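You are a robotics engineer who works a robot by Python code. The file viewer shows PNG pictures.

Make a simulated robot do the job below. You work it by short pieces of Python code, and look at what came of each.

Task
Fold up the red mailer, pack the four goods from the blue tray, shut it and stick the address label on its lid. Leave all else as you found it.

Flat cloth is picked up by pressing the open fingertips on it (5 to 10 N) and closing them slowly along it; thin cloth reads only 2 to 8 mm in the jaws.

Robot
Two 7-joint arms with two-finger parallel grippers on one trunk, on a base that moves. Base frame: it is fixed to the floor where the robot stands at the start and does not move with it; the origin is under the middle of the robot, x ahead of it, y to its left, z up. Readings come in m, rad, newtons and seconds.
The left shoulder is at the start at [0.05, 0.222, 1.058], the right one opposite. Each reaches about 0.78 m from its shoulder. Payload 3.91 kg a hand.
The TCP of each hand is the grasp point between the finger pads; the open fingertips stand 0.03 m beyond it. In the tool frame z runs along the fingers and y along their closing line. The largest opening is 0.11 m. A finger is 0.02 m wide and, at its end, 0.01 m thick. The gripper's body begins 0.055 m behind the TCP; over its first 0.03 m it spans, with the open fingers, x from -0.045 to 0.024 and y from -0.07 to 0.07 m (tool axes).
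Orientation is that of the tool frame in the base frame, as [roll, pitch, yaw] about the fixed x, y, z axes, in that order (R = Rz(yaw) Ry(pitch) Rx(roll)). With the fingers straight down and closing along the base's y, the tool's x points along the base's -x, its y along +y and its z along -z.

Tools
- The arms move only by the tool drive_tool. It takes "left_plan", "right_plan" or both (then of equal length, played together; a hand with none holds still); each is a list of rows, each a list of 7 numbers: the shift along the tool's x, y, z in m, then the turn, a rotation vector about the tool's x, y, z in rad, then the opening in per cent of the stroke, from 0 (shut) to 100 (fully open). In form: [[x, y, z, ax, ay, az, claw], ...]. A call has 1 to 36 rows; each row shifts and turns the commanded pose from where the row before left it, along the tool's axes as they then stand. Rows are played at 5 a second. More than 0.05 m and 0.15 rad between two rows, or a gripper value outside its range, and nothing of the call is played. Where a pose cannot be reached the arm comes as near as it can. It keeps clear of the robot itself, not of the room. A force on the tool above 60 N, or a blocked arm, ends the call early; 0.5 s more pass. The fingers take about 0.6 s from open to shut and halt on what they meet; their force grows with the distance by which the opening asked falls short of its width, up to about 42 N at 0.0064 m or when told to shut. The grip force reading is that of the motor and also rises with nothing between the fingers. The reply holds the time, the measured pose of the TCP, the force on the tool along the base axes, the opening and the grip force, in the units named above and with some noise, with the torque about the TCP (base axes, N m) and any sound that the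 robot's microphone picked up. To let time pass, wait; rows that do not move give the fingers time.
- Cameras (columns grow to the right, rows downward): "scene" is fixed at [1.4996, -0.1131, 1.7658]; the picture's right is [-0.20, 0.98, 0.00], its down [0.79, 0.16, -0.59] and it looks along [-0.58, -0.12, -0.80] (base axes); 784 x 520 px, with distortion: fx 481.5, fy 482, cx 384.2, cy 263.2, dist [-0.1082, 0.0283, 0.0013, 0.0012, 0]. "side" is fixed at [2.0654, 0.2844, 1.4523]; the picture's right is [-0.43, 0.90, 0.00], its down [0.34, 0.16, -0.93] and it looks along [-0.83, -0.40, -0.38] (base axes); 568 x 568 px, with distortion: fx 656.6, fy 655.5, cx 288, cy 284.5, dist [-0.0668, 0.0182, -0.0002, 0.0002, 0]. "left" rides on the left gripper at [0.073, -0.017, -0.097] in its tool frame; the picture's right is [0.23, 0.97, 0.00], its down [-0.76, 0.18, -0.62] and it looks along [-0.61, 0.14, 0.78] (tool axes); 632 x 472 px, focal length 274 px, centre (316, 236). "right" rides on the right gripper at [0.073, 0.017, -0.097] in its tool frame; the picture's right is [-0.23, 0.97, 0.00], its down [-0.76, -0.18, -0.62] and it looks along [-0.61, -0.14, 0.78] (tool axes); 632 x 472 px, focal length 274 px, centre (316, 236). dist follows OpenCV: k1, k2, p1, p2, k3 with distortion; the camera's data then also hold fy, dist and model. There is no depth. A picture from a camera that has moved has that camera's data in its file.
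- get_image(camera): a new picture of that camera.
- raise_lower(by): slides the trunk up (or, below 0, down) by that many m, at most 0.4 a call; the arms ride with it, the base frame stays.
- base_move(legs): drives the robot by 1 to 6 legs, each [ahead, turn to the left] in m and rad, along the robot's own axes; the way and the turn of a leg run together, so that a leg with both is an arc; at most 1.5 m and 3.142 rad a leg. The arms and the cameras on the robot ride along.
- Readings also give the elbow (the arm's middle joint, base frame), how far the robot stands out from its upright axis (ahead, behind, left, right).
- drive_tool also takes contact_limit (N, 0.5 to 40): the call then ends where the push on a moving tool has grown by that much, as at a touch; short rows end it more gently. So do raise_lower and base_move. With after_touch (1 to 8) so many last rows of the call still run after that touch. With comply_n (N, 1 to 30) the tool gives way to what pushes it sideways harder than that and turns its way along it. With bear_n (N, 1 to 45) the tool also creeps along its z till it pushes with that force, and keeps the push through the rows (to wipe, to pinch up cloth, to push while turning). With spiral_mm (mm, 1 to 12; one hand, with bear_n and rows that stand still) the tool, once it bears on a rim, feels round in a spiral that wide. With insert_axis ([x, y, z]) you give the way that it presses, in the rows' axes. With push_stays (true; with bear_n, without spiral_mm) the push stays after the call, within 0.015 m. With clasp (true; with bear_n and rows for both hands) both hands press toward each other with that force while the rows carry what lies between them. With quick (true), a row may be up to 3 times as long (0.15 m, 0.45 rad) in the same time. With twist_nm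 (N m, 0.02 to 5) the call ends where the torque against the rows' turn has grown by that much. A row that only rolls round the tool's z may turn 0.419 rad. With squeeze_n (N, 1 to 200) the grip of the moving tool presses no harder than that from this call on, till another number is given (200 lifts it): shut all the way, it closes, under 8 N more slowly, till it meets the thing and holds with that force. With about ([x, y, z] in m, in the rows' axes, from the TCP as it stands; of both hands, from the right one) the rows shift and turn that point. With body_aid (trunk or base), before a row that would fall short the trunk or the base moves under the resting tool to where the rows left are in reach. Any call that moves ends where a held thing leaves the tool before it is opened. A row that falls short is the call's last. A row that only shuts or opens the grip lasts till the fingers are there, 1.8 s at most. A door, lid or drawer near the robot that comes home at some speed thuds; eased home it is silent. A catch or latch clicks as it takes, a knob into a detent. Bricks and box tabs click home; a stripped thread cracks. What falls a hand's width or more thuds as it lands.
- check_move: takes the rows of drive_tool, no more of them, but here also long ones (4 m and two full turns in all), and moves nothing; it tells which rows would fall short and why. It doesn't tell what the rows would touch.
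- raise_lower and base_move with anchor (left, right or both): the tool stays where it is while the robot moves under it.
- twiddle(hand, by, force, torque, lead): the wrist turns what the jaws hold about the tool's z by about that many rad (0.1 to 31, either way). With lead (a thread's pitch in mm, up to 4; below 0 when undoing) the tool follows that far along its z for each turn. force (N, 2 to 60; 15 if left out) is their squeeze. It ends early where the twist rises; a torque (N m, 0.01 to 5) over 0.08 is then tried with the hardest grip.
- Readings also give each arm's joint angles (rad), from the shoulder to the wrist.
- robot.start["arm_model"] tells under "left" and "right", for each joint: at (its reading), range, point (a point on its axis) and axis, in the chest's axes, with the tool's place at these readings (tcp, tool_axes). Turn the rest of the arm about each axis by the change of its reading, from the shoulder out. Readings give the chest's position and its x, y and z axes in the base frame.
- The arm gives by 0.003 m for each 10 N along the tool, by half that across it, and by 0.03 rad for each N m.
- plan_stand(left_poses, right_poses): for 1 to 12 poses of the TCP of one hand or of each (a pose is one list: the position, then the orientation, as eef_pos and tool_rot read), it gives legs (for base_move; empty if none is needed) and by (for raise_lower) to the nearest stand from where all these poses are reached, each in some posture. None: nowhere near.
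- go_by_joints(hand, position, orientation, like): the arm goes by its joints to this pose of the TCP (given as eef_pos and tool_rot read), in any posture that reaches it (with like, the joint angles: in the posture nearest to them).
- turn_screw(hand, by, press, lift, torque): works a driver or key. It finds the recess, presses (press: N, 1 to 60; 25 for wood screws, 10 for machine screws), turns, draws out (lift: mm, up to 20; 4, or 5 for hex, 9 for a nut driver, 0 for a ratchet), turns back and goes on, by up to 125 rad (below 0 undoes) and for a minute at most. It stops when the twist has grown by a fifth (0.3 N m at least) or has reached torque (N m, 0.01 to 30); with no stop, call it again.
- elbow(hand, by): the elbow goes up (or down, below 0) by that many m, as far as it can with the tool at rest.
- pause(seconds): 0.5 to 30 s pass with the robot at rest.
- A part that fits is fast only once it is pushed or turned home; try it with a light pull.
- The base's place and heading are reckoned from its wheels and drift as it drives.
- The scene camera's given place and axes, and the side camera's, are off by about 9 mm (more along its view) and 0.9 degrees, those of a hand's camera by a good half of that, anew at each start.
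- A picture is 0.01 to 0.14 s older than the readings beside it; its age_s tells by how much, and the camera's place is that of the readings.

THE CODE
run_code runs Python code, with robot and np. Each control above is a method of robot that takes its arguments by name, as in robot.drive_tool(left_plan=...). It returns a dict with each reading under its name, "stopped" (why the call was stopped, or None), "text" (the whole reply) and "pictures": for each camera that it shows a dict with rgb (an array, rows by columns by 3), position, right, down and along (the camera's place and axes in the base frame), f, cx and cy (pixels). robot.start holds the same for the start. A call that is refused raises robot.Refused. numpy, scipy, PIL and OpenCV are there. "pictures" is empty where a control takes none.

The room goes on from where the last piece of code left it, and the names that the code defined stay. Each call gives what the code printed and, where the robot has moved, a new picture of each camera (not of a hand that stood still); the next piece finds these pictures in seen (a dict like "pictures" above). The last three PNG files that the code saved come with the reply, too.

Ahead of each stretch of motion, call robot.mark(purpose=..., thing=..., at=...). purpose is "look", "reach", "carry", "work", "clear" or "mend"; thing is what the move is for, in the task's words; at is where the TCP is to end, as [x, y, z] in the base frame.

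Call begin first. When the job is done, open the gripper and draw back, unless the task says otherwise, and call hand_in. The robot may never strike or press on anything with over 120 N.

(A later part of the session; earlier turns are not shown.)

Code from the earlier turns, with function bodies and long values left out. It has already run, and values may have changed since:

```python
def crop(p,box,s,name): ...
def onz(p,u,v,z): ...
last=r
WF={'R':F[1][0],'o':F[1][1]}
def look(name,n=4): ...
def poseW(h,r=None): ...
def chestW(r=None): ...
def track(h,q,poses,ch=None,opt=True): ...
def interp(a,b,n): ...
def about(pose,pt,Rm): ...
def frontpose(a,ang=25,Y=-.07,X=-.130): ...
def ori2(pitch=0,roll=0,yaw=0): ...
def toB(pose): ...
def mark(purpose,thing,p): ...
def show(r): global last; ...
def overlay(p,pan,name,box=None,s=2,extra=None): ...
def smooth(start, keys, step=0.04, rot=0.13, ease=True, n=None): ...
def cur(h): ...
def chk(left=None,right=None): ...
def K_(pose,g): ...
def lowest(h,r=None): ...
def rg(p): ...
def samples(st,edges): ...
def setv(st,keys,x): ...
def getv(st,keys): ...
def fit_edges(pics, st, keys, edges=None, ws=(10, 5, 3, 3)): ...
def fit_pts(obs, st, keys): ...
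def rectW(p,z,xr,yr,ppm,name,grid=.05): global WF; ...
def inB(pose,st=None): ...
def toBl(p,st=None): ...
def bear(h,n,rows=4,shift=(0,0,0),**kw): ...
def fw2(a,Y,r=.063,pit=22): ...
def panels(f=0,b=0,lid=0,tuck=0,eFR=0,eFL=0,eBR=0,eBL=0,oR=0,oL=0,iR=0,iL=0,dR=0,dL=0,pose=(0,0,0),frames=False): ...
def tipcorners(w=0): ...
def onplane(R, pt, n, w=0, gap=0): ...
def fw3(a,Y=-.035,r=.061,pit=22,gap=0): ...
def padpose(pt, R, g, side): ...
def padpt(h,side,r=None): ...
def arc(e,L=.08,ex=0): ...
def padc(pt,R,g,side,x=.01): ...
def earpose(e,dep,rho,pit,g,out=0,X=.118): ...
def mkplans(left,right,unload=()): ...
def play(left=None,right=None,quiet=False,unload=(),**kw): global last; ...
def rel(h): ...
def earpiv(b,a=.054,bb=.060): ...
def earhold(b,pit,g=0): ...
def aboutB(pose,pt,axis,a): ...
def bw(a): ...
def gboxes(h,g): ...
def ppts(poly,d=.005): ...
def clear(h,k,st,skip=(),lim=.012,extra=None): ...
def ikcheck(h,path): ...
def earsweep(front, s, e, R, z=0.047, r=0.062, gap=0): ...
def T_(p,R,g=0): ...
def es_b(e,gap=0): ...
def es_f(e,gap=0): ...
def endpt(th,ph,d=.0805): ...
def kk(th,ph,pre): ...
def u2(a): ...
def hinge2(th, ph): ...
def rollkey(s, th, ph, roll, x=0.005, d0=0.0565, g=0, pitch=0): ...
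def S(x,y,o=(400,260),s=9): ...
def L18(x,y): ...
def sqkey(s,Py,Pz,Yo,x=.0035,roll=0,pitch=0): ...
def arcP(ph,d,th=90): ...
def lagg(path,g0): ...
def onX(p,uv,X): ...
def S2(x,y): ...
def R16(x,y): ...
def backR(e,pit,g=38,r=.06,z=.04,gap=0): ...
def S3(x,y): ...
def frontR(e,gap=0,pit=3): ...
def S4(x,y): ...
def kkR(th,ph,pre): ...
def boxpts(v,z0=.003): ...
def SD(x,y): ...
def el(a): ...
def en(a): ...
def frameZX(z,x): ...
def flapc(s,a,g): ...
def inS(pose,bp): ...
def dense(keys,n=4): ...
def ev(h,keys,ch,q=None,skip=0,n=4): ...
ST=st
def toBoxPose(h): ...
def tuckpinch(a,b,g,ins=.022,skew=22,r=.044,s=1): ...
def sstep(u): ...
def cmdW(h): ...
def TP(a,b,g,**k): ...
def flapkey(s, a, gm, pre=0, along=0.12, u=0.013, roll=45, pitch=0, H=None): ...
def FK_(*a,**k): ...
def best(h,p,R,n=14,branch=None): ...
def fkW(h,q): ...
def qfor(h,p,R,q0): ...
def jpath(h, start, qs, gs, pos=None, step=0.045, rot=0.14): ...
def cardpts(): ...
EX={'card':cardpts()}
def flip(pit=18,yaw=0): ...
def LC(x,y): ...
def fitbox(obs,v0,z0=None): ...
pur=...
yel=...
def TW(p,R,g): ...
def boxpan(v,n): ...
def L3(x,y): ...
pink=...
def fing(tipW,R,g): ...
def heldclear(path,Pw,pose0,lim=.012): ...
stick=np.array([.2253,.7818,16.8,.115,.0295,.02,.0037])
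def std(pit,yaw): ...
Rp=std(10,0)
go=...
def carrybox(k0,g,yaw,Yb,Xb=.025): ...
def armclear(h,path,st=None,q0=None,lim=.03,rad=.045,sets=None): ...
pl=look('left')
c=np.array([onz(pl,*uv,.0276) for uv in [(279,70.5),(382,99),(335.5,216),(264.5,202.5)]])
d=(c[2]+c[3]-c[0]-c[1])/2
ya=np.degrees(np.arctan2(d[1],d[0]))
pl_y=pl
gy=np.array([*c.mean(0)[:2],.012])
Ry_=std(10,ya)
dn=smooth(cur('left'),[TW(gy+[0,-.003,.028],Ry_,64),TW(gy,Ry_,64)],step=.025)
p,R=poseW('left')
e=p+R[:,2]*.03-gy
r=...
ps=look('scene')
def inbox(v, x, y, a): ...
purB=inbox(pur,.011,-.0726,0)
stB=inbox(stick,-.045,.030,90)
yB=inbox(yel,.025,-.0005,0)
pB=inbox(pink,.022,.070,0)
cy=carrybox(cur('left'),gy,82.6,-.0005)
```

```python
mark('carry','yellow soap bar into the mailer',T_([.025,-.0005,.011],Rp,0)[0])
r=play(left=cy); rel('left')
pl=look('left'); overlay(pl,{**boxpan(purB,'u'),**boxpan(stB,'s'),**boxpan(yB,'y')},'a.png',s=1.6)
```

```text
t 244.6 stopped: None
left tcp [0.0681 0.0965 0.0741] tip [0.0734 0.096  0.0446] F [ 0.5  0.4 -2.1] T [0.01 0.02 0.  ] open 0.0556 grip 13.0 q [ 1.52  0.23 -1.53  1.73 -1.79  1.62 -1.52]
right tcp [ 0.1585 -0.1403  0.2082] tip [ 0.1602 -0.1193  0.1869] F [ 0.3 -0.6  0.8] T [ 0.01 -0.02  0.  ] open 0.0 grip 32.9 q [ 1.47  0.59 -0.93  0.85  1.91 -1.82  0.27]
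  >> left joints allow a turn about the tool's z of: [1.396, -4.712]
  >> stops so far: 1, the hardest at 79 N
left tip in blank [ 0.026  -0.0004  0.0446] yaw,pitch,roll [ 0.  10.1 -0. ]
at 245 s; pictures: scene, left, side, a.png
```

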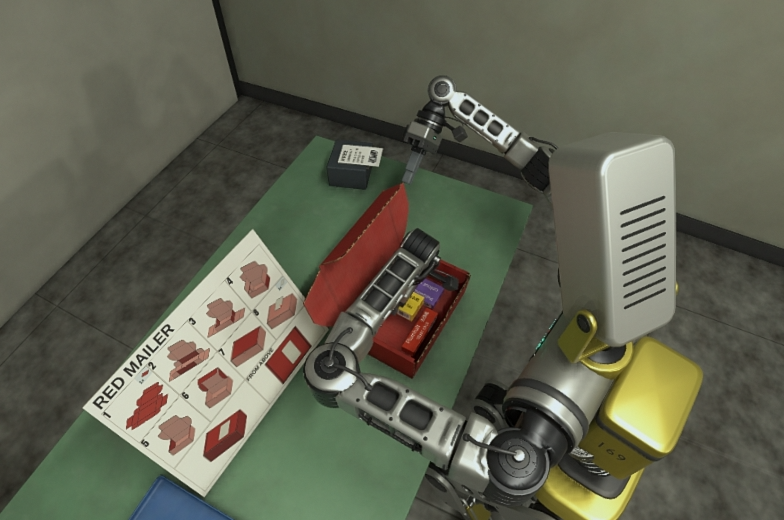

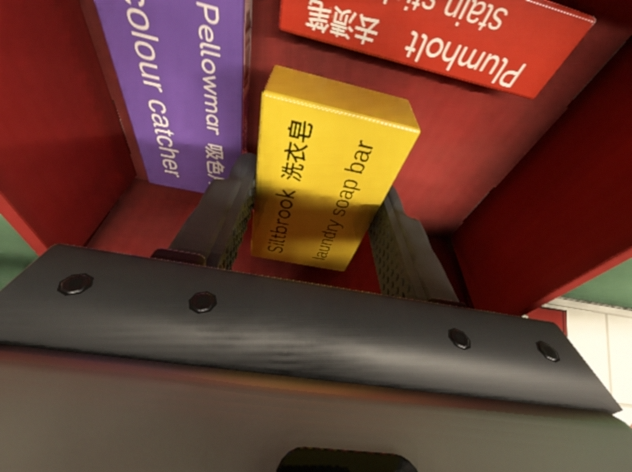

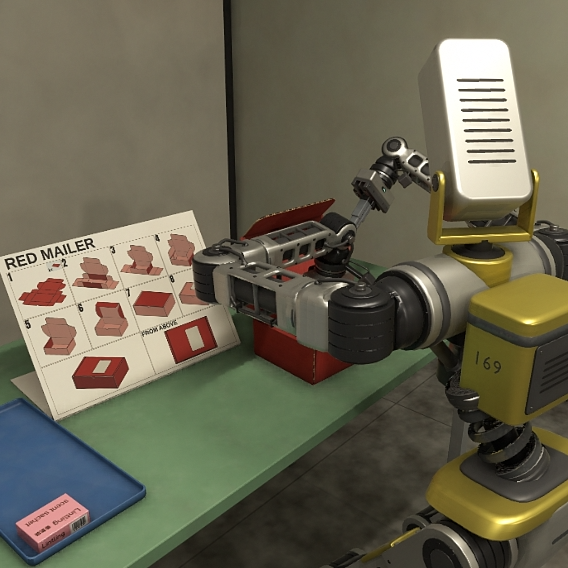

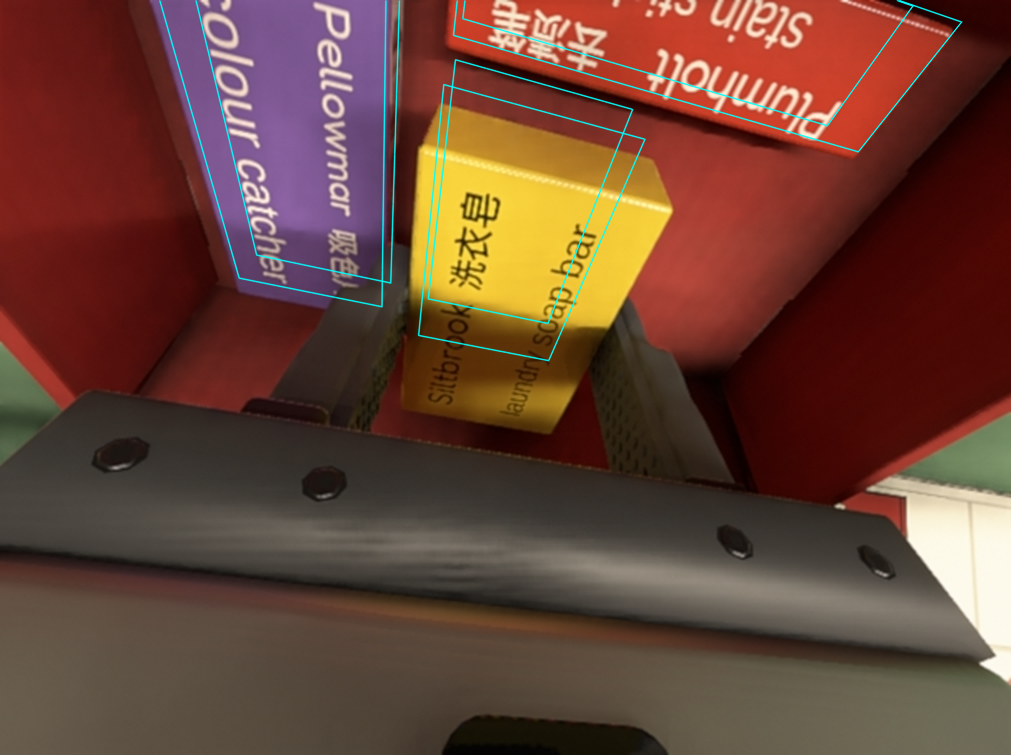

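```python
pd=smooth(cur('left'),[T_([.026,-.0005,.0105],Rp,0)],step=.02)
r=play(left=pd,contact_limit=4); rel('left')
p,R=poseW('left')
if toBl(p+R[:,2]*.03)[2]<.014:
    mark('clear','yellow soap bar',p)
    r=play(left=[(p,R,56)])
# pink and the tray's rim from the earlier pictures
S_=lambda x,y: np.array([x,y])/4.5+[400,100]-.39
for nm,uv,z in [('t1',(279,268),.0246),('t2',(667,297),.0246),('t3',(384,655),.0246),('b1',(246,194),.0039),('b2',(592,217),.0039),('rimfloor',(815,0),.0039),('rimfloor',(630,243),.0039),('rimtop',(945,0),.015),('rimtop',(675,300),.015),('rimtop',(400,635),.015),('siderim',(260,668),.015)]:
    print(nm,onz(pl_y,*S_(*uv),z))
```

```text
t 246.4 stopped: None
left tcp [0.0661 0.0962 0.0397] tip [0.0714 0.0957 0.0102] F [-0.5 -0.5 -1.5] T [-0.03 -0.02 -0.03] open 0.0556 grip 12.4 q [ 1.47  0.23 -1.58  1.72 -1.85  1.56 -1.51]
right tcp [ 0.1584 -0.1402  0.2082] tip [ 0.1601 -0.1193  0.1869] F [-0.6  0.  -0.4] T [0.04 0.   0.01] open 0.0 grip 32.6 q [ 1.47  0.59 -0.93  0.85  1.91 -1.82  0.27]
  >> left joints allow a turn about the tool's z of: [1.396, -4.712]
  >> stops so far: 1, the hardest at 79 N
left tip in blank [ 0.0241 -0.0009  0.0102] yaw,pitch,roll [ 0.2 10.1 -0. ]
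t 247.3 stopped: None
left tcp [0.0663 0.0961 0.0398] tip [0.0713 0.0956 0.0103] F [ 0.3 -0.3  0.5] T [-0.03 -0.02  0.01] open 0.0614 grip 0.1 q [ 1.47  0.23 -1.58  1.72 -1.84  1.57 -1.52]
right tcp [ 0.1584 -0.1402  0.2081] tip [ 0.1601 -0.1193  0.1868] F [-0.3  0.1  0. ] T [ 0.01 -0.02 -0.04] open 0.0 grip 32.0 q [ 1.47  0.59 -0.93  0.85  1.91 -1.82  0.27]
  >> left joints allow a turn about the tool's z of: [1.396, -4.712]
  >> stops so far: 1, the hardest at 79 N
t1 [0.0232 0.7294 0.0246]
t2 [-0.0323  0.727   0.0246]
t3 [-0.0361  0.8068  0.0246]
b1 [0.0221 0.7294 0.0039]
b2 [-0.031   0.7266  0.0039]
rimfloor [-0.0386  0.6934  0.0039]
rimfloor [-0.0395  0.73    0.0039]
rimtop [-0.0444  0.6883  0.015 ]
rimtop [-0.0428  0.7326  0.015 ]
rimtop [-0.045   0.8106  0.015 ]
siderim [-0.0233  0.8246  0.015 ]
at 247 s; pictures: scene, left, side
```

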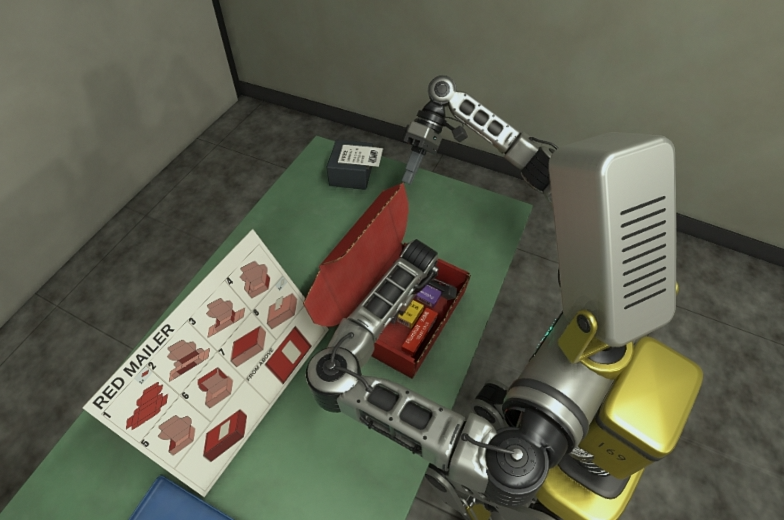

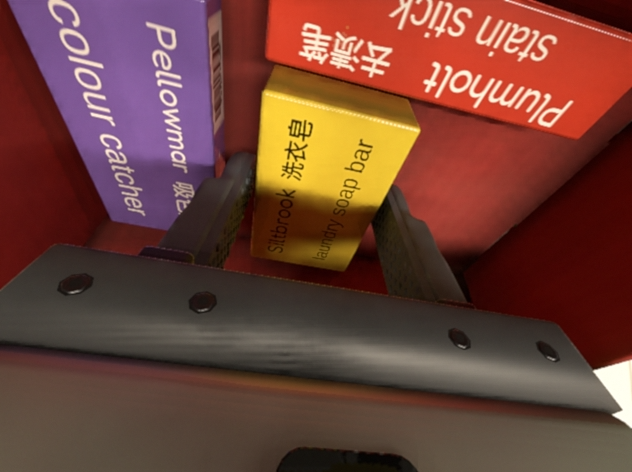

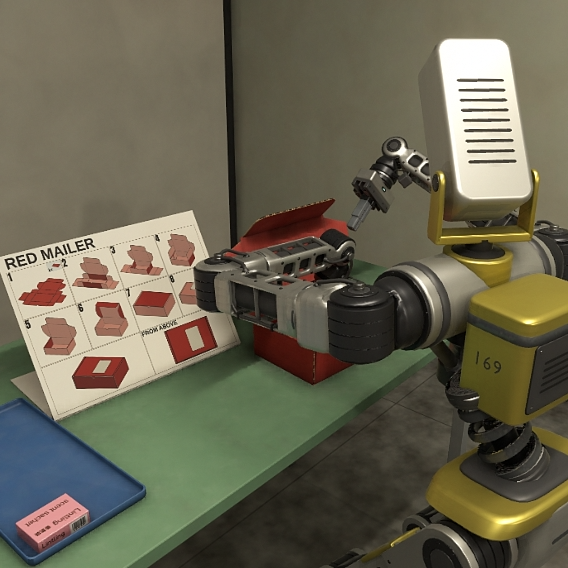

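```python
pink[:3]=[-.0062,.7680,92.7]
gp=np.array([pink[0],pink[1],.0165]); Rk=std(2,92.7); Rq=std(2,0)
p,R=poseW('left'); t0=p+R[:,2]*.03
go=smooth(cur('left'),[TW(t0+[-.003,.001,.045],R,56),TW(t0+[-.008,.03,.10],std(10,-3),57),TW([.055,.33,.115],std(8,22),60),TW([.035,.58,.10],std(5,65),62),TW(gp+[.002,-.012,.05],Rk,62)],step=.045,rot=.14)
print(len(go))
for i,k in enumerate(go):
    c=clear('left',k,ST,lim=.012,extra=EX)
    if c: print(i,c)
dn=smooth(go[-1],[TW(gp,Rk,62)],step=.03)
def carrypink(k0):
    return smooth(k0,[TW(gp+[.002,-.004,.04],k0[1],0),TW([.04,.62,.095],std(2,72),0),TW([.065,.42,.12],std(3,35),0),T_([.016,.14,.122],std(3,5),0),T_([.017,.074,.10],Rq,0),T_([.021,.070,.05],Rq,0)],step=.045,rot=.14)
cp=carrypink(dn[-1])
t=ikcheck('left',go+dn+cp); print(np.round([x[0] for x in t][::3],2))
heldclear(cp,boxpts(pink[:6],pink[6]),dn[-1][:2]); armclear('left',go+dn+cp)
chk(left=go+dn)
chk(left=go[1::2]+dn[-1:]+cp)
```

```text
18
left ik err 0.0526 min margins [0.02 0.02 0.78 0.22 1.12 0.21 1.27] at [37 37  7  9  0 11 23]
[[ 1.57  0.24 -1.62  1.73 -1.75  1.53 -1.5 ]
 [ 1.88  0.43 -1.68  1.93 -1.47  1.52 -1.39]
 [ 1.99  0.91 -1.77  2.22 -1.43  1.56 -1.31]
 [ 1.99  1.39 -1.75  2.29 -1.48  1.72 -1.33]
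 [ 1.68  1.76 -1.46  2.16 -1.56  1.78 -1.44]
 [ 1.28  2.   -1.27  1.88 -1.5   1.56 -1.58]
 [ 1.06  2.05 -1.3   1.67 -1.4   1.37 -1.66]
 [ 0.94  2.04 -1.32  1.64 -1.34  1.24 -1.7 ]
 [ 0.86  2.07 -1.09  1.78 -1.32  1.34 -1.7 ]
 [ 0.71  1.93 -0.72  2.04 -1.36  1.47 -1.53]
 [-0.06  1.94  0.13  2.17 -1.27  1.42 -1.52]
 [-0.54  2.24  0.63  2.15 -1.16  1.25 -1.59]
 [-0.92  2.47  1.08  2.01 -1.19  1.32 -1.7 ]
 [-1.13  2.55  1.2   1.96 -1.32  1.25 -1.7 ]]
40 [0.022 0.498 0.365] [('tuck', 30)]
check: every row is in reach
check: every row is in reach
at 247 s; pictures: scene, side
```

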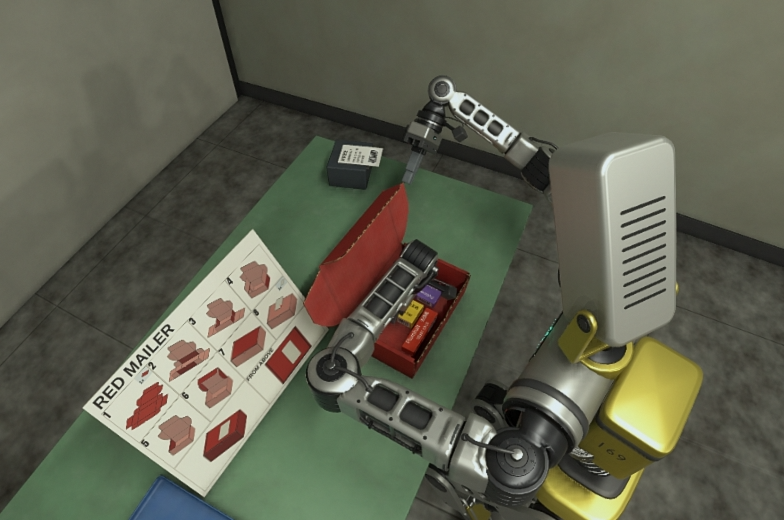

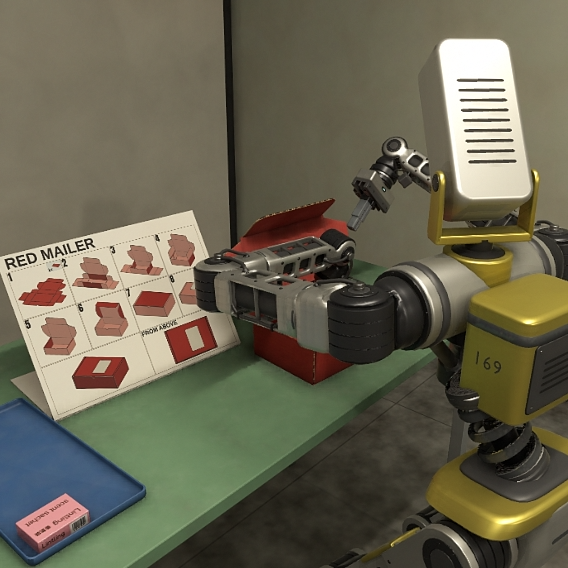

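```python
mark('reach','pink scent sachet in the blue tray',dn[-1][0])
r=play(left=go)
pl=look('left'); overlay(pl,{**boxpan(pink,'p'),**fing(gp,Rk,62)},'a.png',box=(200,30,460,260),s=4)
```

```text
t 251.5 stopped: None
left tcp [-0.0008  0.7542  0.0947] tip [-0.0008  0.7554  0.0648] F [-0.3  0.1 -1. ] T [ 0.02 -0.    0.01] open 0.068 grip 0.1 q [ 1.61  2.01 -1.5   1.68 -1.61  1.67 -1.64]
right tcp [ 0.1584 -0.1402  0.2083] tip [ 0.1602 -0.1192  0.187 ] F [0.3 0.1 0.3] T [ 0.   -0.01 -0.01] open 0.0 grip 32.3 q [ 1.48  0.58 -0.92  0.84  1.9  -1.84  0.28]
  >> left joints allow a turn about the tool's z of: [1.222, -4.538]
  >> stops so far: 1, the hardest at 79 N
at 252 s; pictures: scene, left, side, a.png
```

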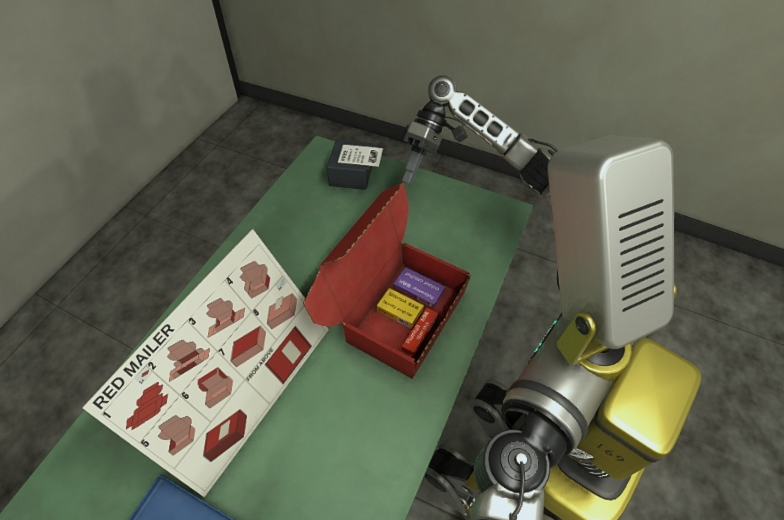

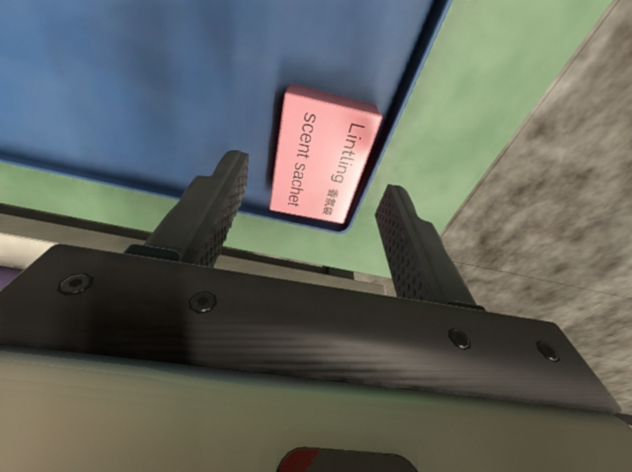

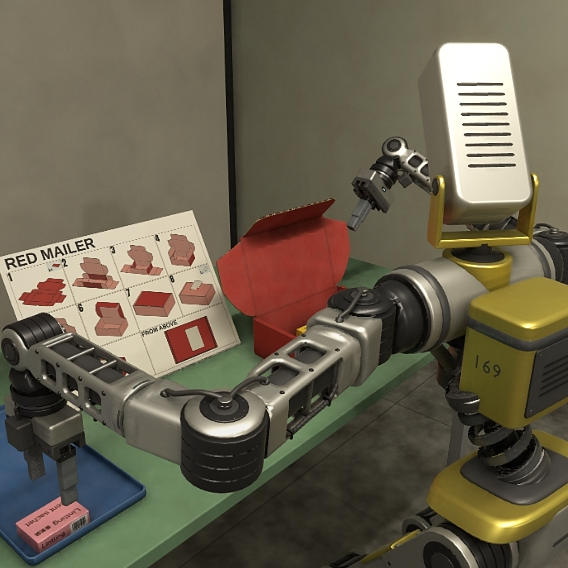

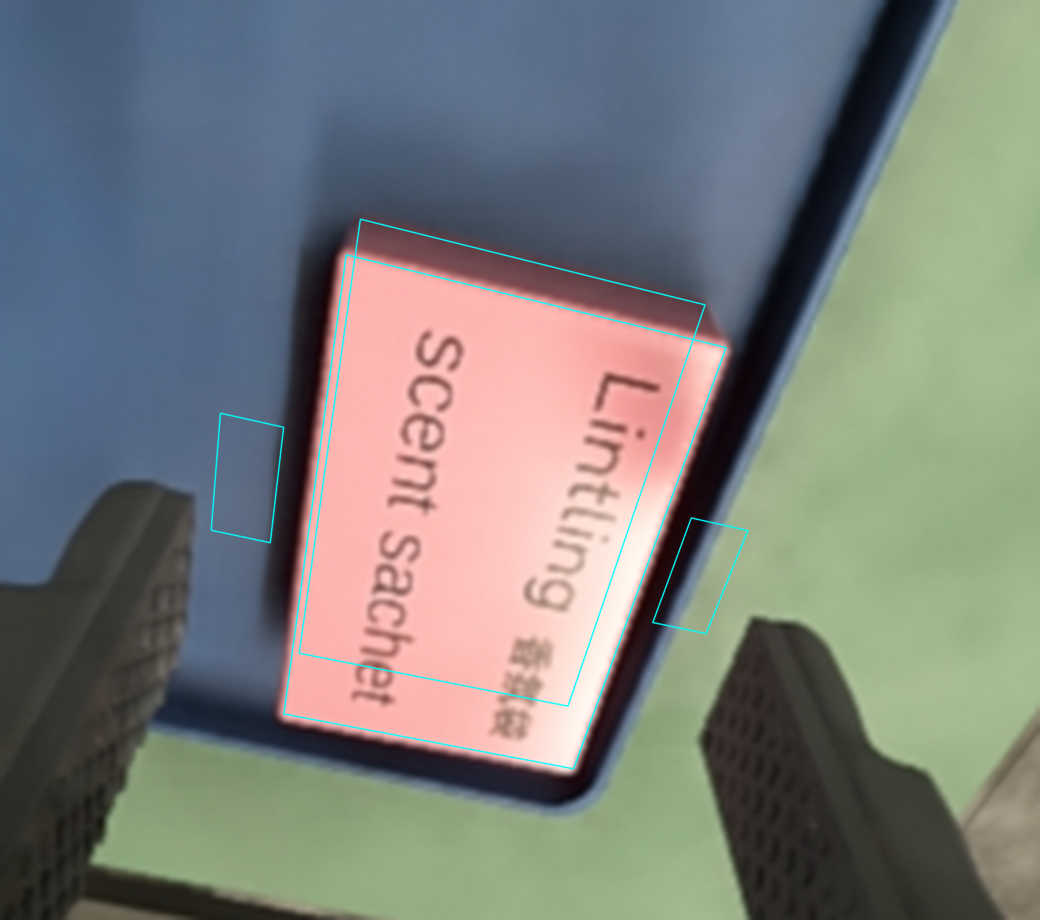

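```python
S2=lambda x,y: np.array([x,y])/4+[200,30]-.375
for z in(.012,.015,.018):
    print(z,[np.round(onz(pl,*S2(*uv),z)[:2],4) for uv in[(955,0),(800,335),(615,765)]],[np.round(onz(pl_y,*S_(*uv),z)[:2],4) for uv in[(947,0),(680,298),(402,637)]])
print([np.round(onz(pl,*S2(*uv),.0246)[:2],4) for uv in[(341,252),(731,346),(576,774),(279,716)]])
gp=np.array([-.0058,.768,.0168])
dn=smooth(cur('left'),[TW(gp+[0,-.002,.02],Rk,62),TW(gp,Rk,62)],step=.025)
r=play(left=dn,contact_limit=3)
p,R=poseW('left'); e=p+R[:,2]*.03-gp; print('err',e)
```

```text
0.012 [array([-0.046 ,  0.6834]), array([-0.0455,  0.726 ]), array([-0.0472,  0.8118])] [array([-0.0475,  0.6891]), array([-0.0462,  0.7338]), array([-0.0486,  0.8142])]
0.015 [array([-0.045 ,  0.6834]), array([-0.0445,  0.7253]), array([-0.0461,  0.8097])] [array([-0.0446,  0.6883]), array([-0.0433,  0.7322]), array([-0.0457,  0.8111])]
0.018 [array([-0.044 ,  0.6835]), array([-0.0435,  0.7247]), array([-0.0451,  0.8076])] [array([-0.0418,  0.6874]), array([-0.0405,  0.7305]), array([-0.0428,  0.8081])]
[array([0.0238, 0.7301]), array([-0.0325,  0.7272]), array([-0.0365,  0.807 ]), array([0.0201, 0.8093])]
t 253.9 stopped: None
left tcp [-0.0086  0.7677  0.0467] tip [-0.0086  0.7689  0.0168] F [ 0.4 -0.3 -0.1] T [-0.03  0.   -0.03] open 0.068 grip 0.1 q [ 1.6   2.02 -1.65  1.65 -1.63  1.52 -1.66]
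right tcp [ 0.1584 -0.1401  0.2082] tip [ 0.1602 -0.1191  0.1869] F [-0.2  0.  -0.5] T [ 0.    0.   -0.01] open 0.0 grip 32.5 q [ 1.48  0.58 -0.92  0.84  1.9  -1.84  0.28]
  >> left joints allow a turn about the tool's z of: [1.222, -4.712]
  >> stops so far: 1, the hardest at 79 N
err [-0.0028  0.0009 -0.    ]
at 254 s; pictures: scene, left, side
```

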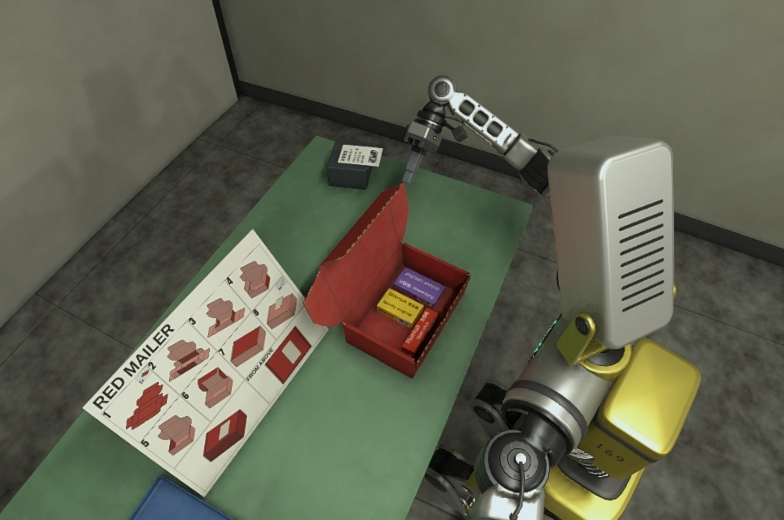

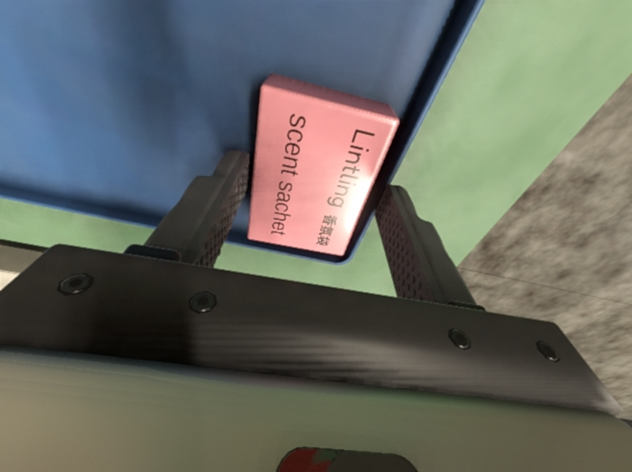

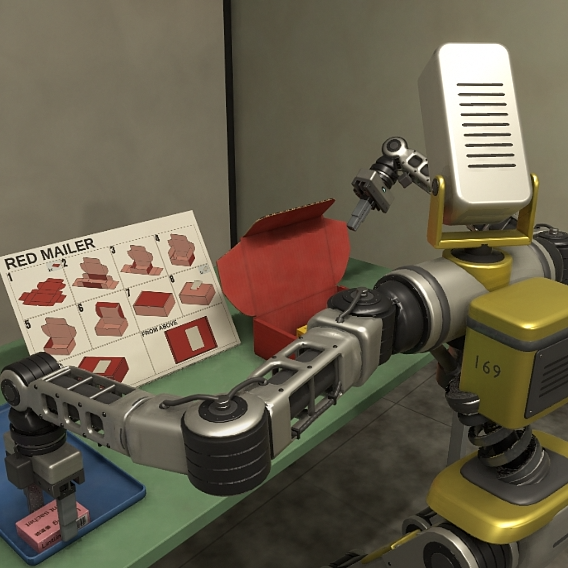

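```python
p,R=poseW('left')
r=play(left=[(p+[.002,0,-.0005],R,0)],squeeze_n=15)
cp=carrypink(cur('left'))
heldclear(cp,boxpts(pink[:6],pink[6]),poseW('left')); print(len(cp)); chk(left=cp)
```

```text
t 255.1 stopped: None
left tcp [-0.0047  0.7669  0.0493] tip [-0.0048  0.7679  0.0194] F [ 0.4  0.3 -0.7] T [ 0.02 -0.   -0.02] open 0.0561 grip 0.5 q [ 1.6   2.01 -1.65  1.64 -1.62  1.52 -1.67]
right tcp [ 0.1584 -0.1402  0.2082] tip [ 0.1601 -0.1193  0.1869] F [ 0.4 -0.4  0. ] T [-0.01  0.01  0.01] open 0.0 grip 32.2 q [ 1.48  0.58 -0.92  0.84  1.9  -1.84  0.28]
  >> left joints allow a turn about the tool's z of: [1.222, -4.712]
  >> stops so far: 1, the hardest at 79 N
19
check: every row is in reach
at 255 s; pictures: scene, left, side
```

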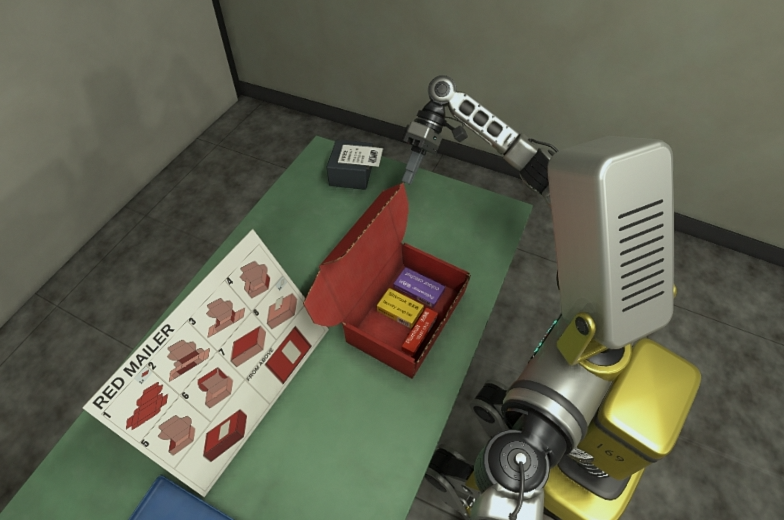

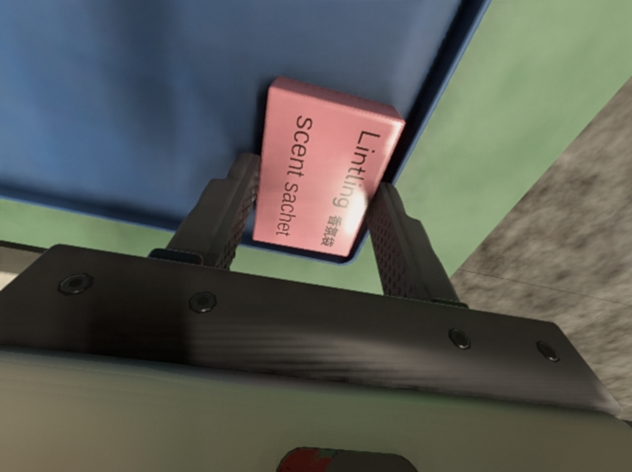

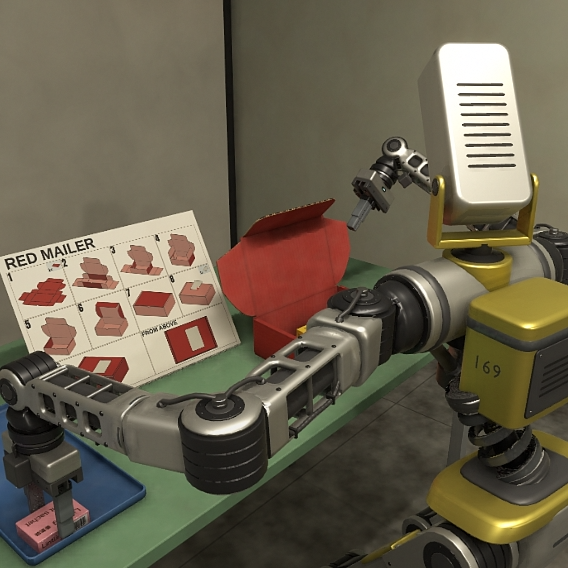

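```python
r=robot.pause(seconds=.5); show(r)
pl=look('left'); crop(pl,(200,50,440,290),4,'a.png'); sd=look('side'); crop(sd,(0,460,130,568),8,'b.png')
```

```text
t 255.6 stopped: None
left tcp [-0.0047  0.7669  0.0493] tip [-0.0048  0.7679  0.0194] F [ 0.1 -0.1  1. ] T [-0.05 -0.02  0.01] open 0.0552 grip 11.9 q [ 1.6   2.01 -1.65  1.64 -1.62  1.52 -1.67]
right tcp [ 0.1584 -0.1402  0.2082] tip [ 0.1601 -0.1193  0.1869] F [-0.9  0.   0.5] T [-0.02  0.01  0.  ] open 0.0 grip 32.5 q [ 1.48  0.58 -0.92  0.84  1.9  -1.84  0.28]
  >> stops so far: 1, the hardest at 79 N
at 256 s; pictures: scene, side, a.png, b.png
```

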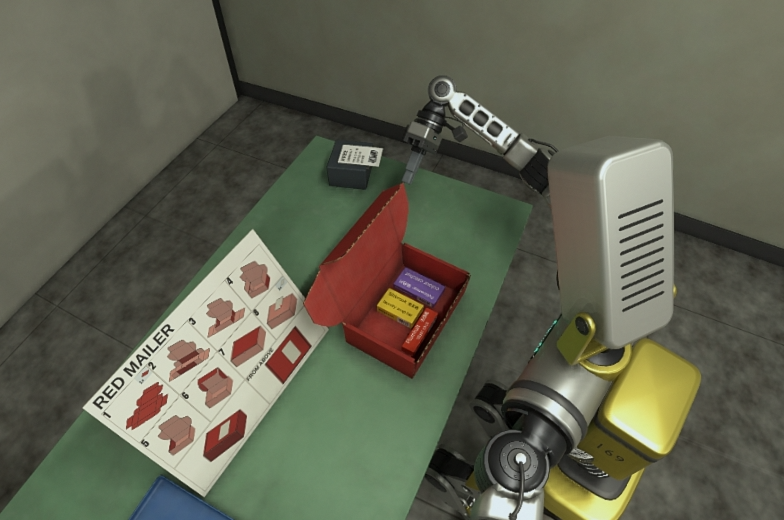

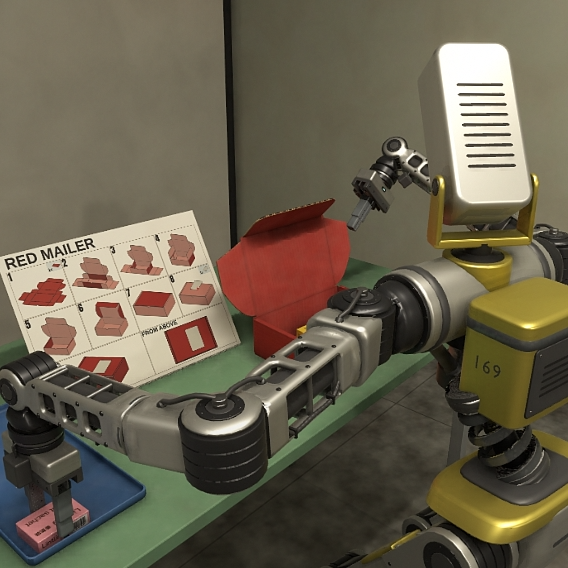

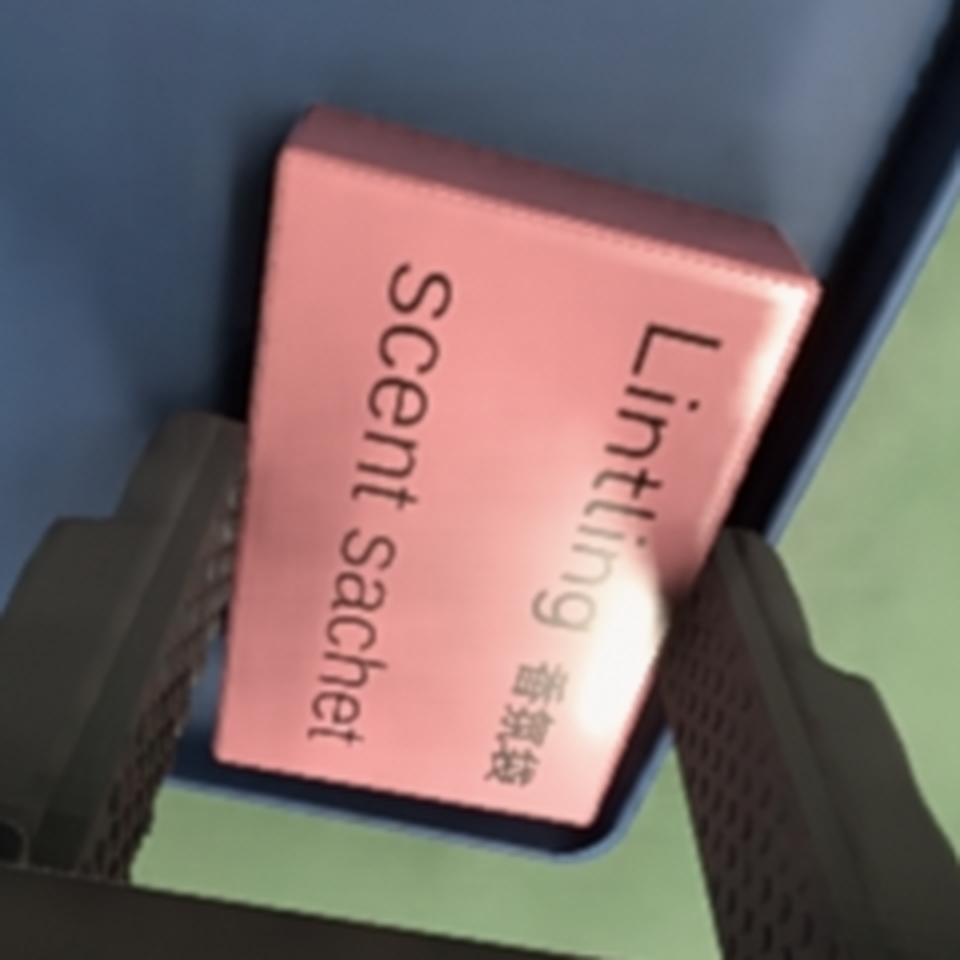

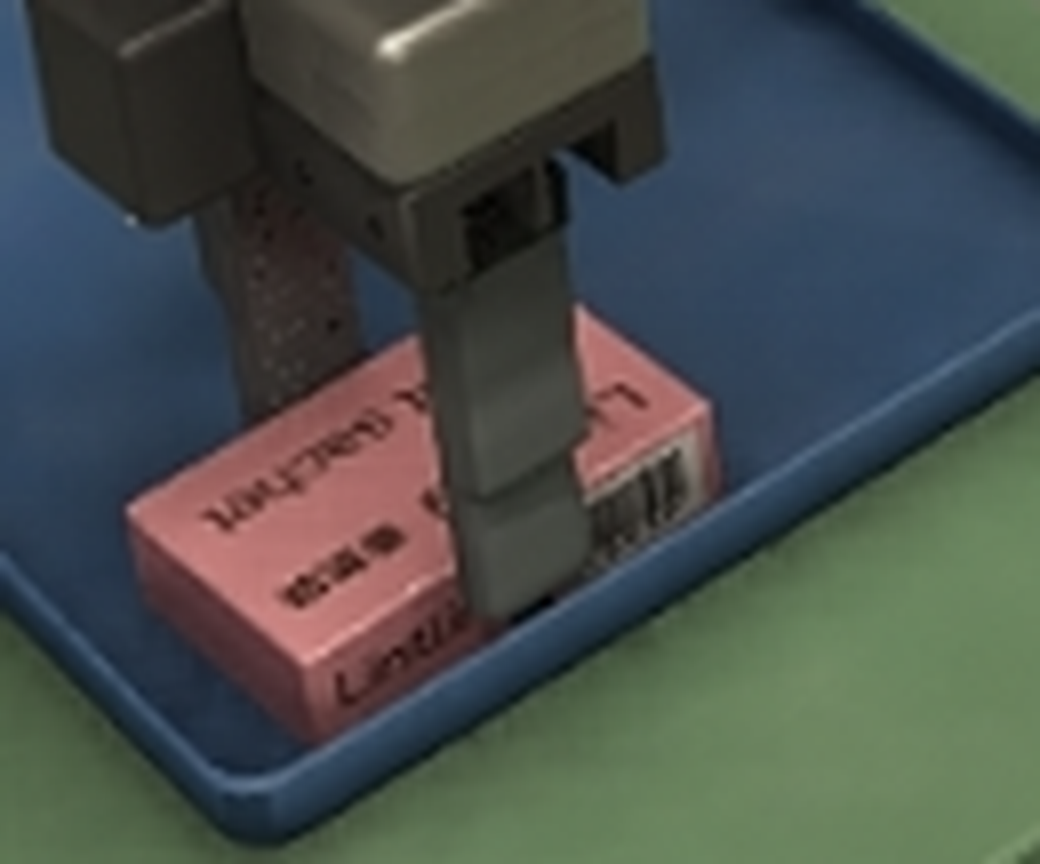

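```python
p,R=poseW('left'); t0=p+R[:,2]*.03
cp=smooth(cur('left'),[TW(t0+[.001,-.002,.035],R,0),TW([.04,.62,.095],std(2,72),0),TW([.065,.42,.12],std(3,35),0),T_([.016,.14,.125],std(3,5),0),T_([.018,.073,.105],Rq,0),T_([.024,.070,.052],Rq,0)],step=.04,rot=.13)
heldclear(cp,boxpts(pink[:6],pink[6]),poseW('left')); print(len(cp))
if chk(left=cp):
    mark('carry','pink scent sachet into the mailer',T_([.025,.070,.018],Rq,0)[0])
    r=play(left=cp); rel('left')
    pB=inbox(pink,.025,.070,0)
    pl=look('left'); overlay(pl,{**boxpan(pB,'p'),**boxpan(stB,'s'),**boxpan(yB,'y'),**{k:v for k,v in panels(**ST).items() if k in('iL',)}},'a.png',s=1.6)
```

```text
19
check: every row is in reach
t 260.0 stopped: None
left tcp [0.0754 0.1668 0.0804] tip [0.0765 0.1668 0.0505] F [ 0.5 -0.2  0.1] T [ 0.02  0.02 -0.01] open 0.0548 grip 12.4 q [ 1.58  0.46 -1.54  1.83 -1.59  1.6  -1.65]
right tcp [ 0.1584 -0.1402  0.2084] tip [ 0.1602 -0.1192  0.1871] F [0.9 0.1 0.5] T [-0.01  0.02  0.  ] open 0.0 grip 32.4 q [ 1.47  0.58 -0.92  0.84  1.9  -1.83  0.27]
  >> left joints allow a turn about the tool's z of: [1.222, -4.538]
  >> stops so far: 1, the hardest at 79 N
left tip in blank [0.023  0.0704 0.0505] yaw,pitch,roll [-0.2  2.   0.2]
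at 260 s; pictures: scene, left, side, a.png
```

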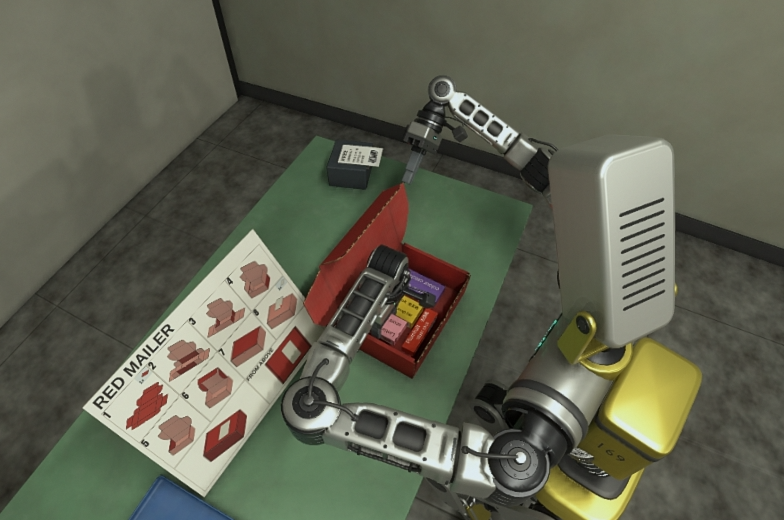

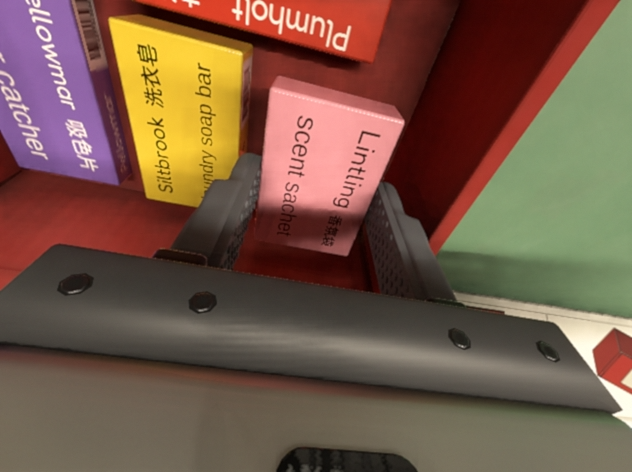

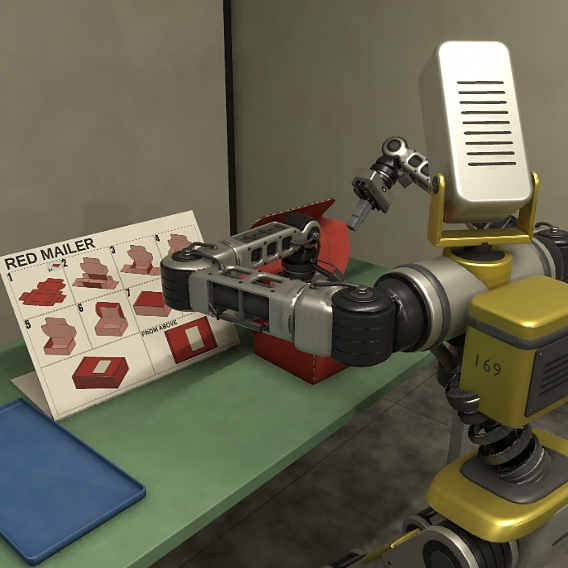

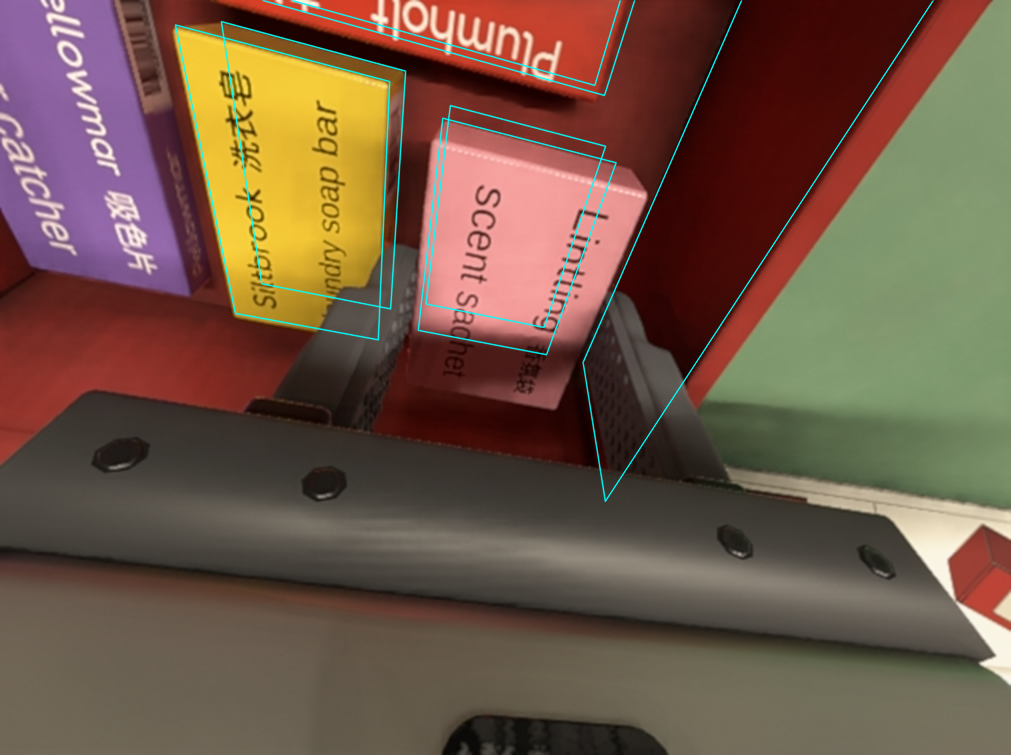

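```python
pl_k=pl
pd=smooth(cur('left'),[T_([.025,.070,.0172],Rq,0)],step=.02)
r=play(left=pd,contact_limit=3); rel('left')
p,R=poseW('left')
if toBl(p+R[:,2]*.03)[2]<.0215:
    mark('clear','pink scent sachet',p)
    r=play(left=[(p,R,56)])
```

```text
t 262.2 stopped: stopped in row 3 (left hand): the force on the tool changed by as much as was asked; the commanded pose now lies on the row's line, as far along as the tool got
left tcp [0.0775 0.1682 0.0488] tip [0.0787 0.1681 0.0189] F [ 0.1 -0.2  0.5] T [ 0.05  0.04 -0.02] open 0.0548 grip 12.3 q [ 1.52  0.47 -1.58  1.82 -1.66  1.54 -1.64]
right tcp [ 0.1584 -0.1402  0.2082] tip [ 0.1601 -0.1193  0.1869] F [-0.9 -0.2 -0.1] T [ 0.02 -0.02 -0.02] open 0.0 grip 32.6 q [ 1.47  0.58 -0.92  0.84  1.9  -1.83  0.27]
  >> left joints allow a turn about the tool's z of: [1.222, -4.712]
  >> stops so far: 1, the hardest at 79 N
  >> stopped in row 3 (left hand): the force on the tool changed by as much as was asked; the commanded pose now lies on the row's line, as far along as the tool got
left tip in blank [0.0251 0.0719 0.0189] yaw,pitch,roll [ 0.4  2.3 -0.1]
t 262.8 stopped: None
left tcp [0.0775 0.1683 0.0487] tip [0.0787 0.1682 0.0188] F [-0.4 -0.3 -0.5] T [ 0.   -0.01  0.03] open 0.0618 grip 0.0 q [ 1.52  0.47 -1.58  1.82 -1.66  1.54 -1.64]
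right tcp [ 0.1584 -0.1402  0.2082] tip [ 0.1601 -0.1193  0.1869] F [-0.2 -0.1 -0.5] T [-0.    0.01 -0.02] open 0.0 grip 32.5 q [ 1.47  0.58 -0.92  0.84  1.9  -1.83  0.27]
  >> left joints allow a turn about the tool's z of: [1.222, -4.712]
  >> stops so far: 1, the hardest at 79 N
at 263 s; pictures: scene, left, side
```

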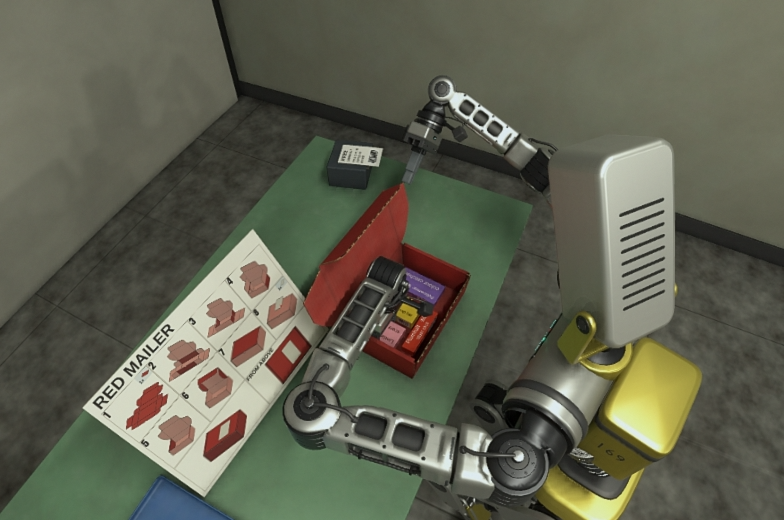

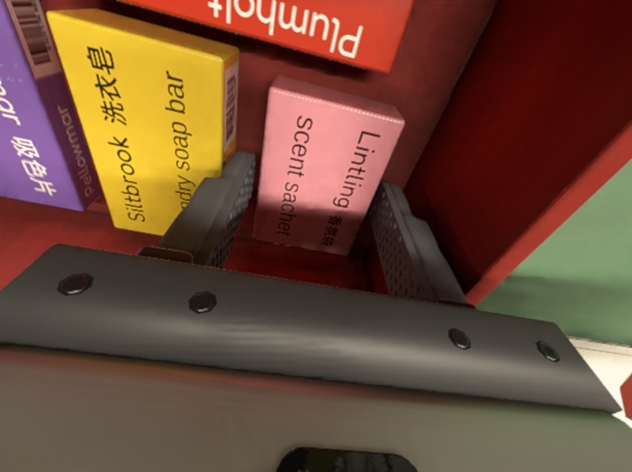

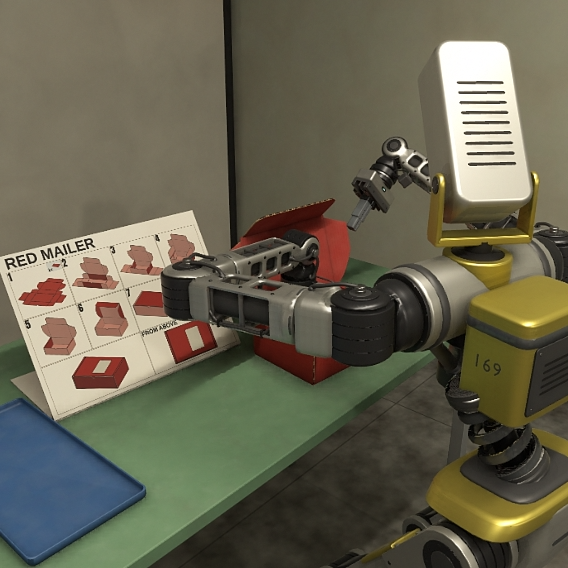

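```python
pl=look('left',8); pl_k2=pl
def bright(p,box,s,name,gain=2.5):
    im=np.clip((p['rgb'].astype(float)/255)**.6*255*gain/1.5,0,255).astype(np.uint8); crop(im,box,s,name)
bright(pl,(360,0,632,330),3.2,'a.png'); bright(pl_k,(360,0,632,330),3.2,'b.png')
for P_,pts in((pl,[(632,116),(466,295),(632,150),(480,303)]),(pl_k,[(593,0),(429,243),(622,0),(440,249)])):
    print([np.round(toBl(onz(P_,*uv,.083)),4) for uv in pts])
print([np.round(toBl(onz(pl,*uv,.0023)),4) for uv in [(496,0),(450,85),(402,180)]])
```

```text
[array([-0.0413,  0.1196,  0.083 ]), array([0.0167, 0.121 , 0.083 ]), array([-0.0358,  0.1261,  0.083 ]), array([0.0194, 0.128 , 0.083 ])]
[array([-0.0594,  0.1221,  0.083 ]), array([0.0232, 0.1219, 0.083 ]), array([-0.061,  0.129,  0.083]), array([0.0254, 0.1284, 0.083 ])]
[array([-0.0589,  0.1204,  0.0023]), array([-0.0291,  0.1191,  0.0023]), array([0.0199, 0.1187, 0.0023])]
at 263 s; pictures: a.png, b.png
```

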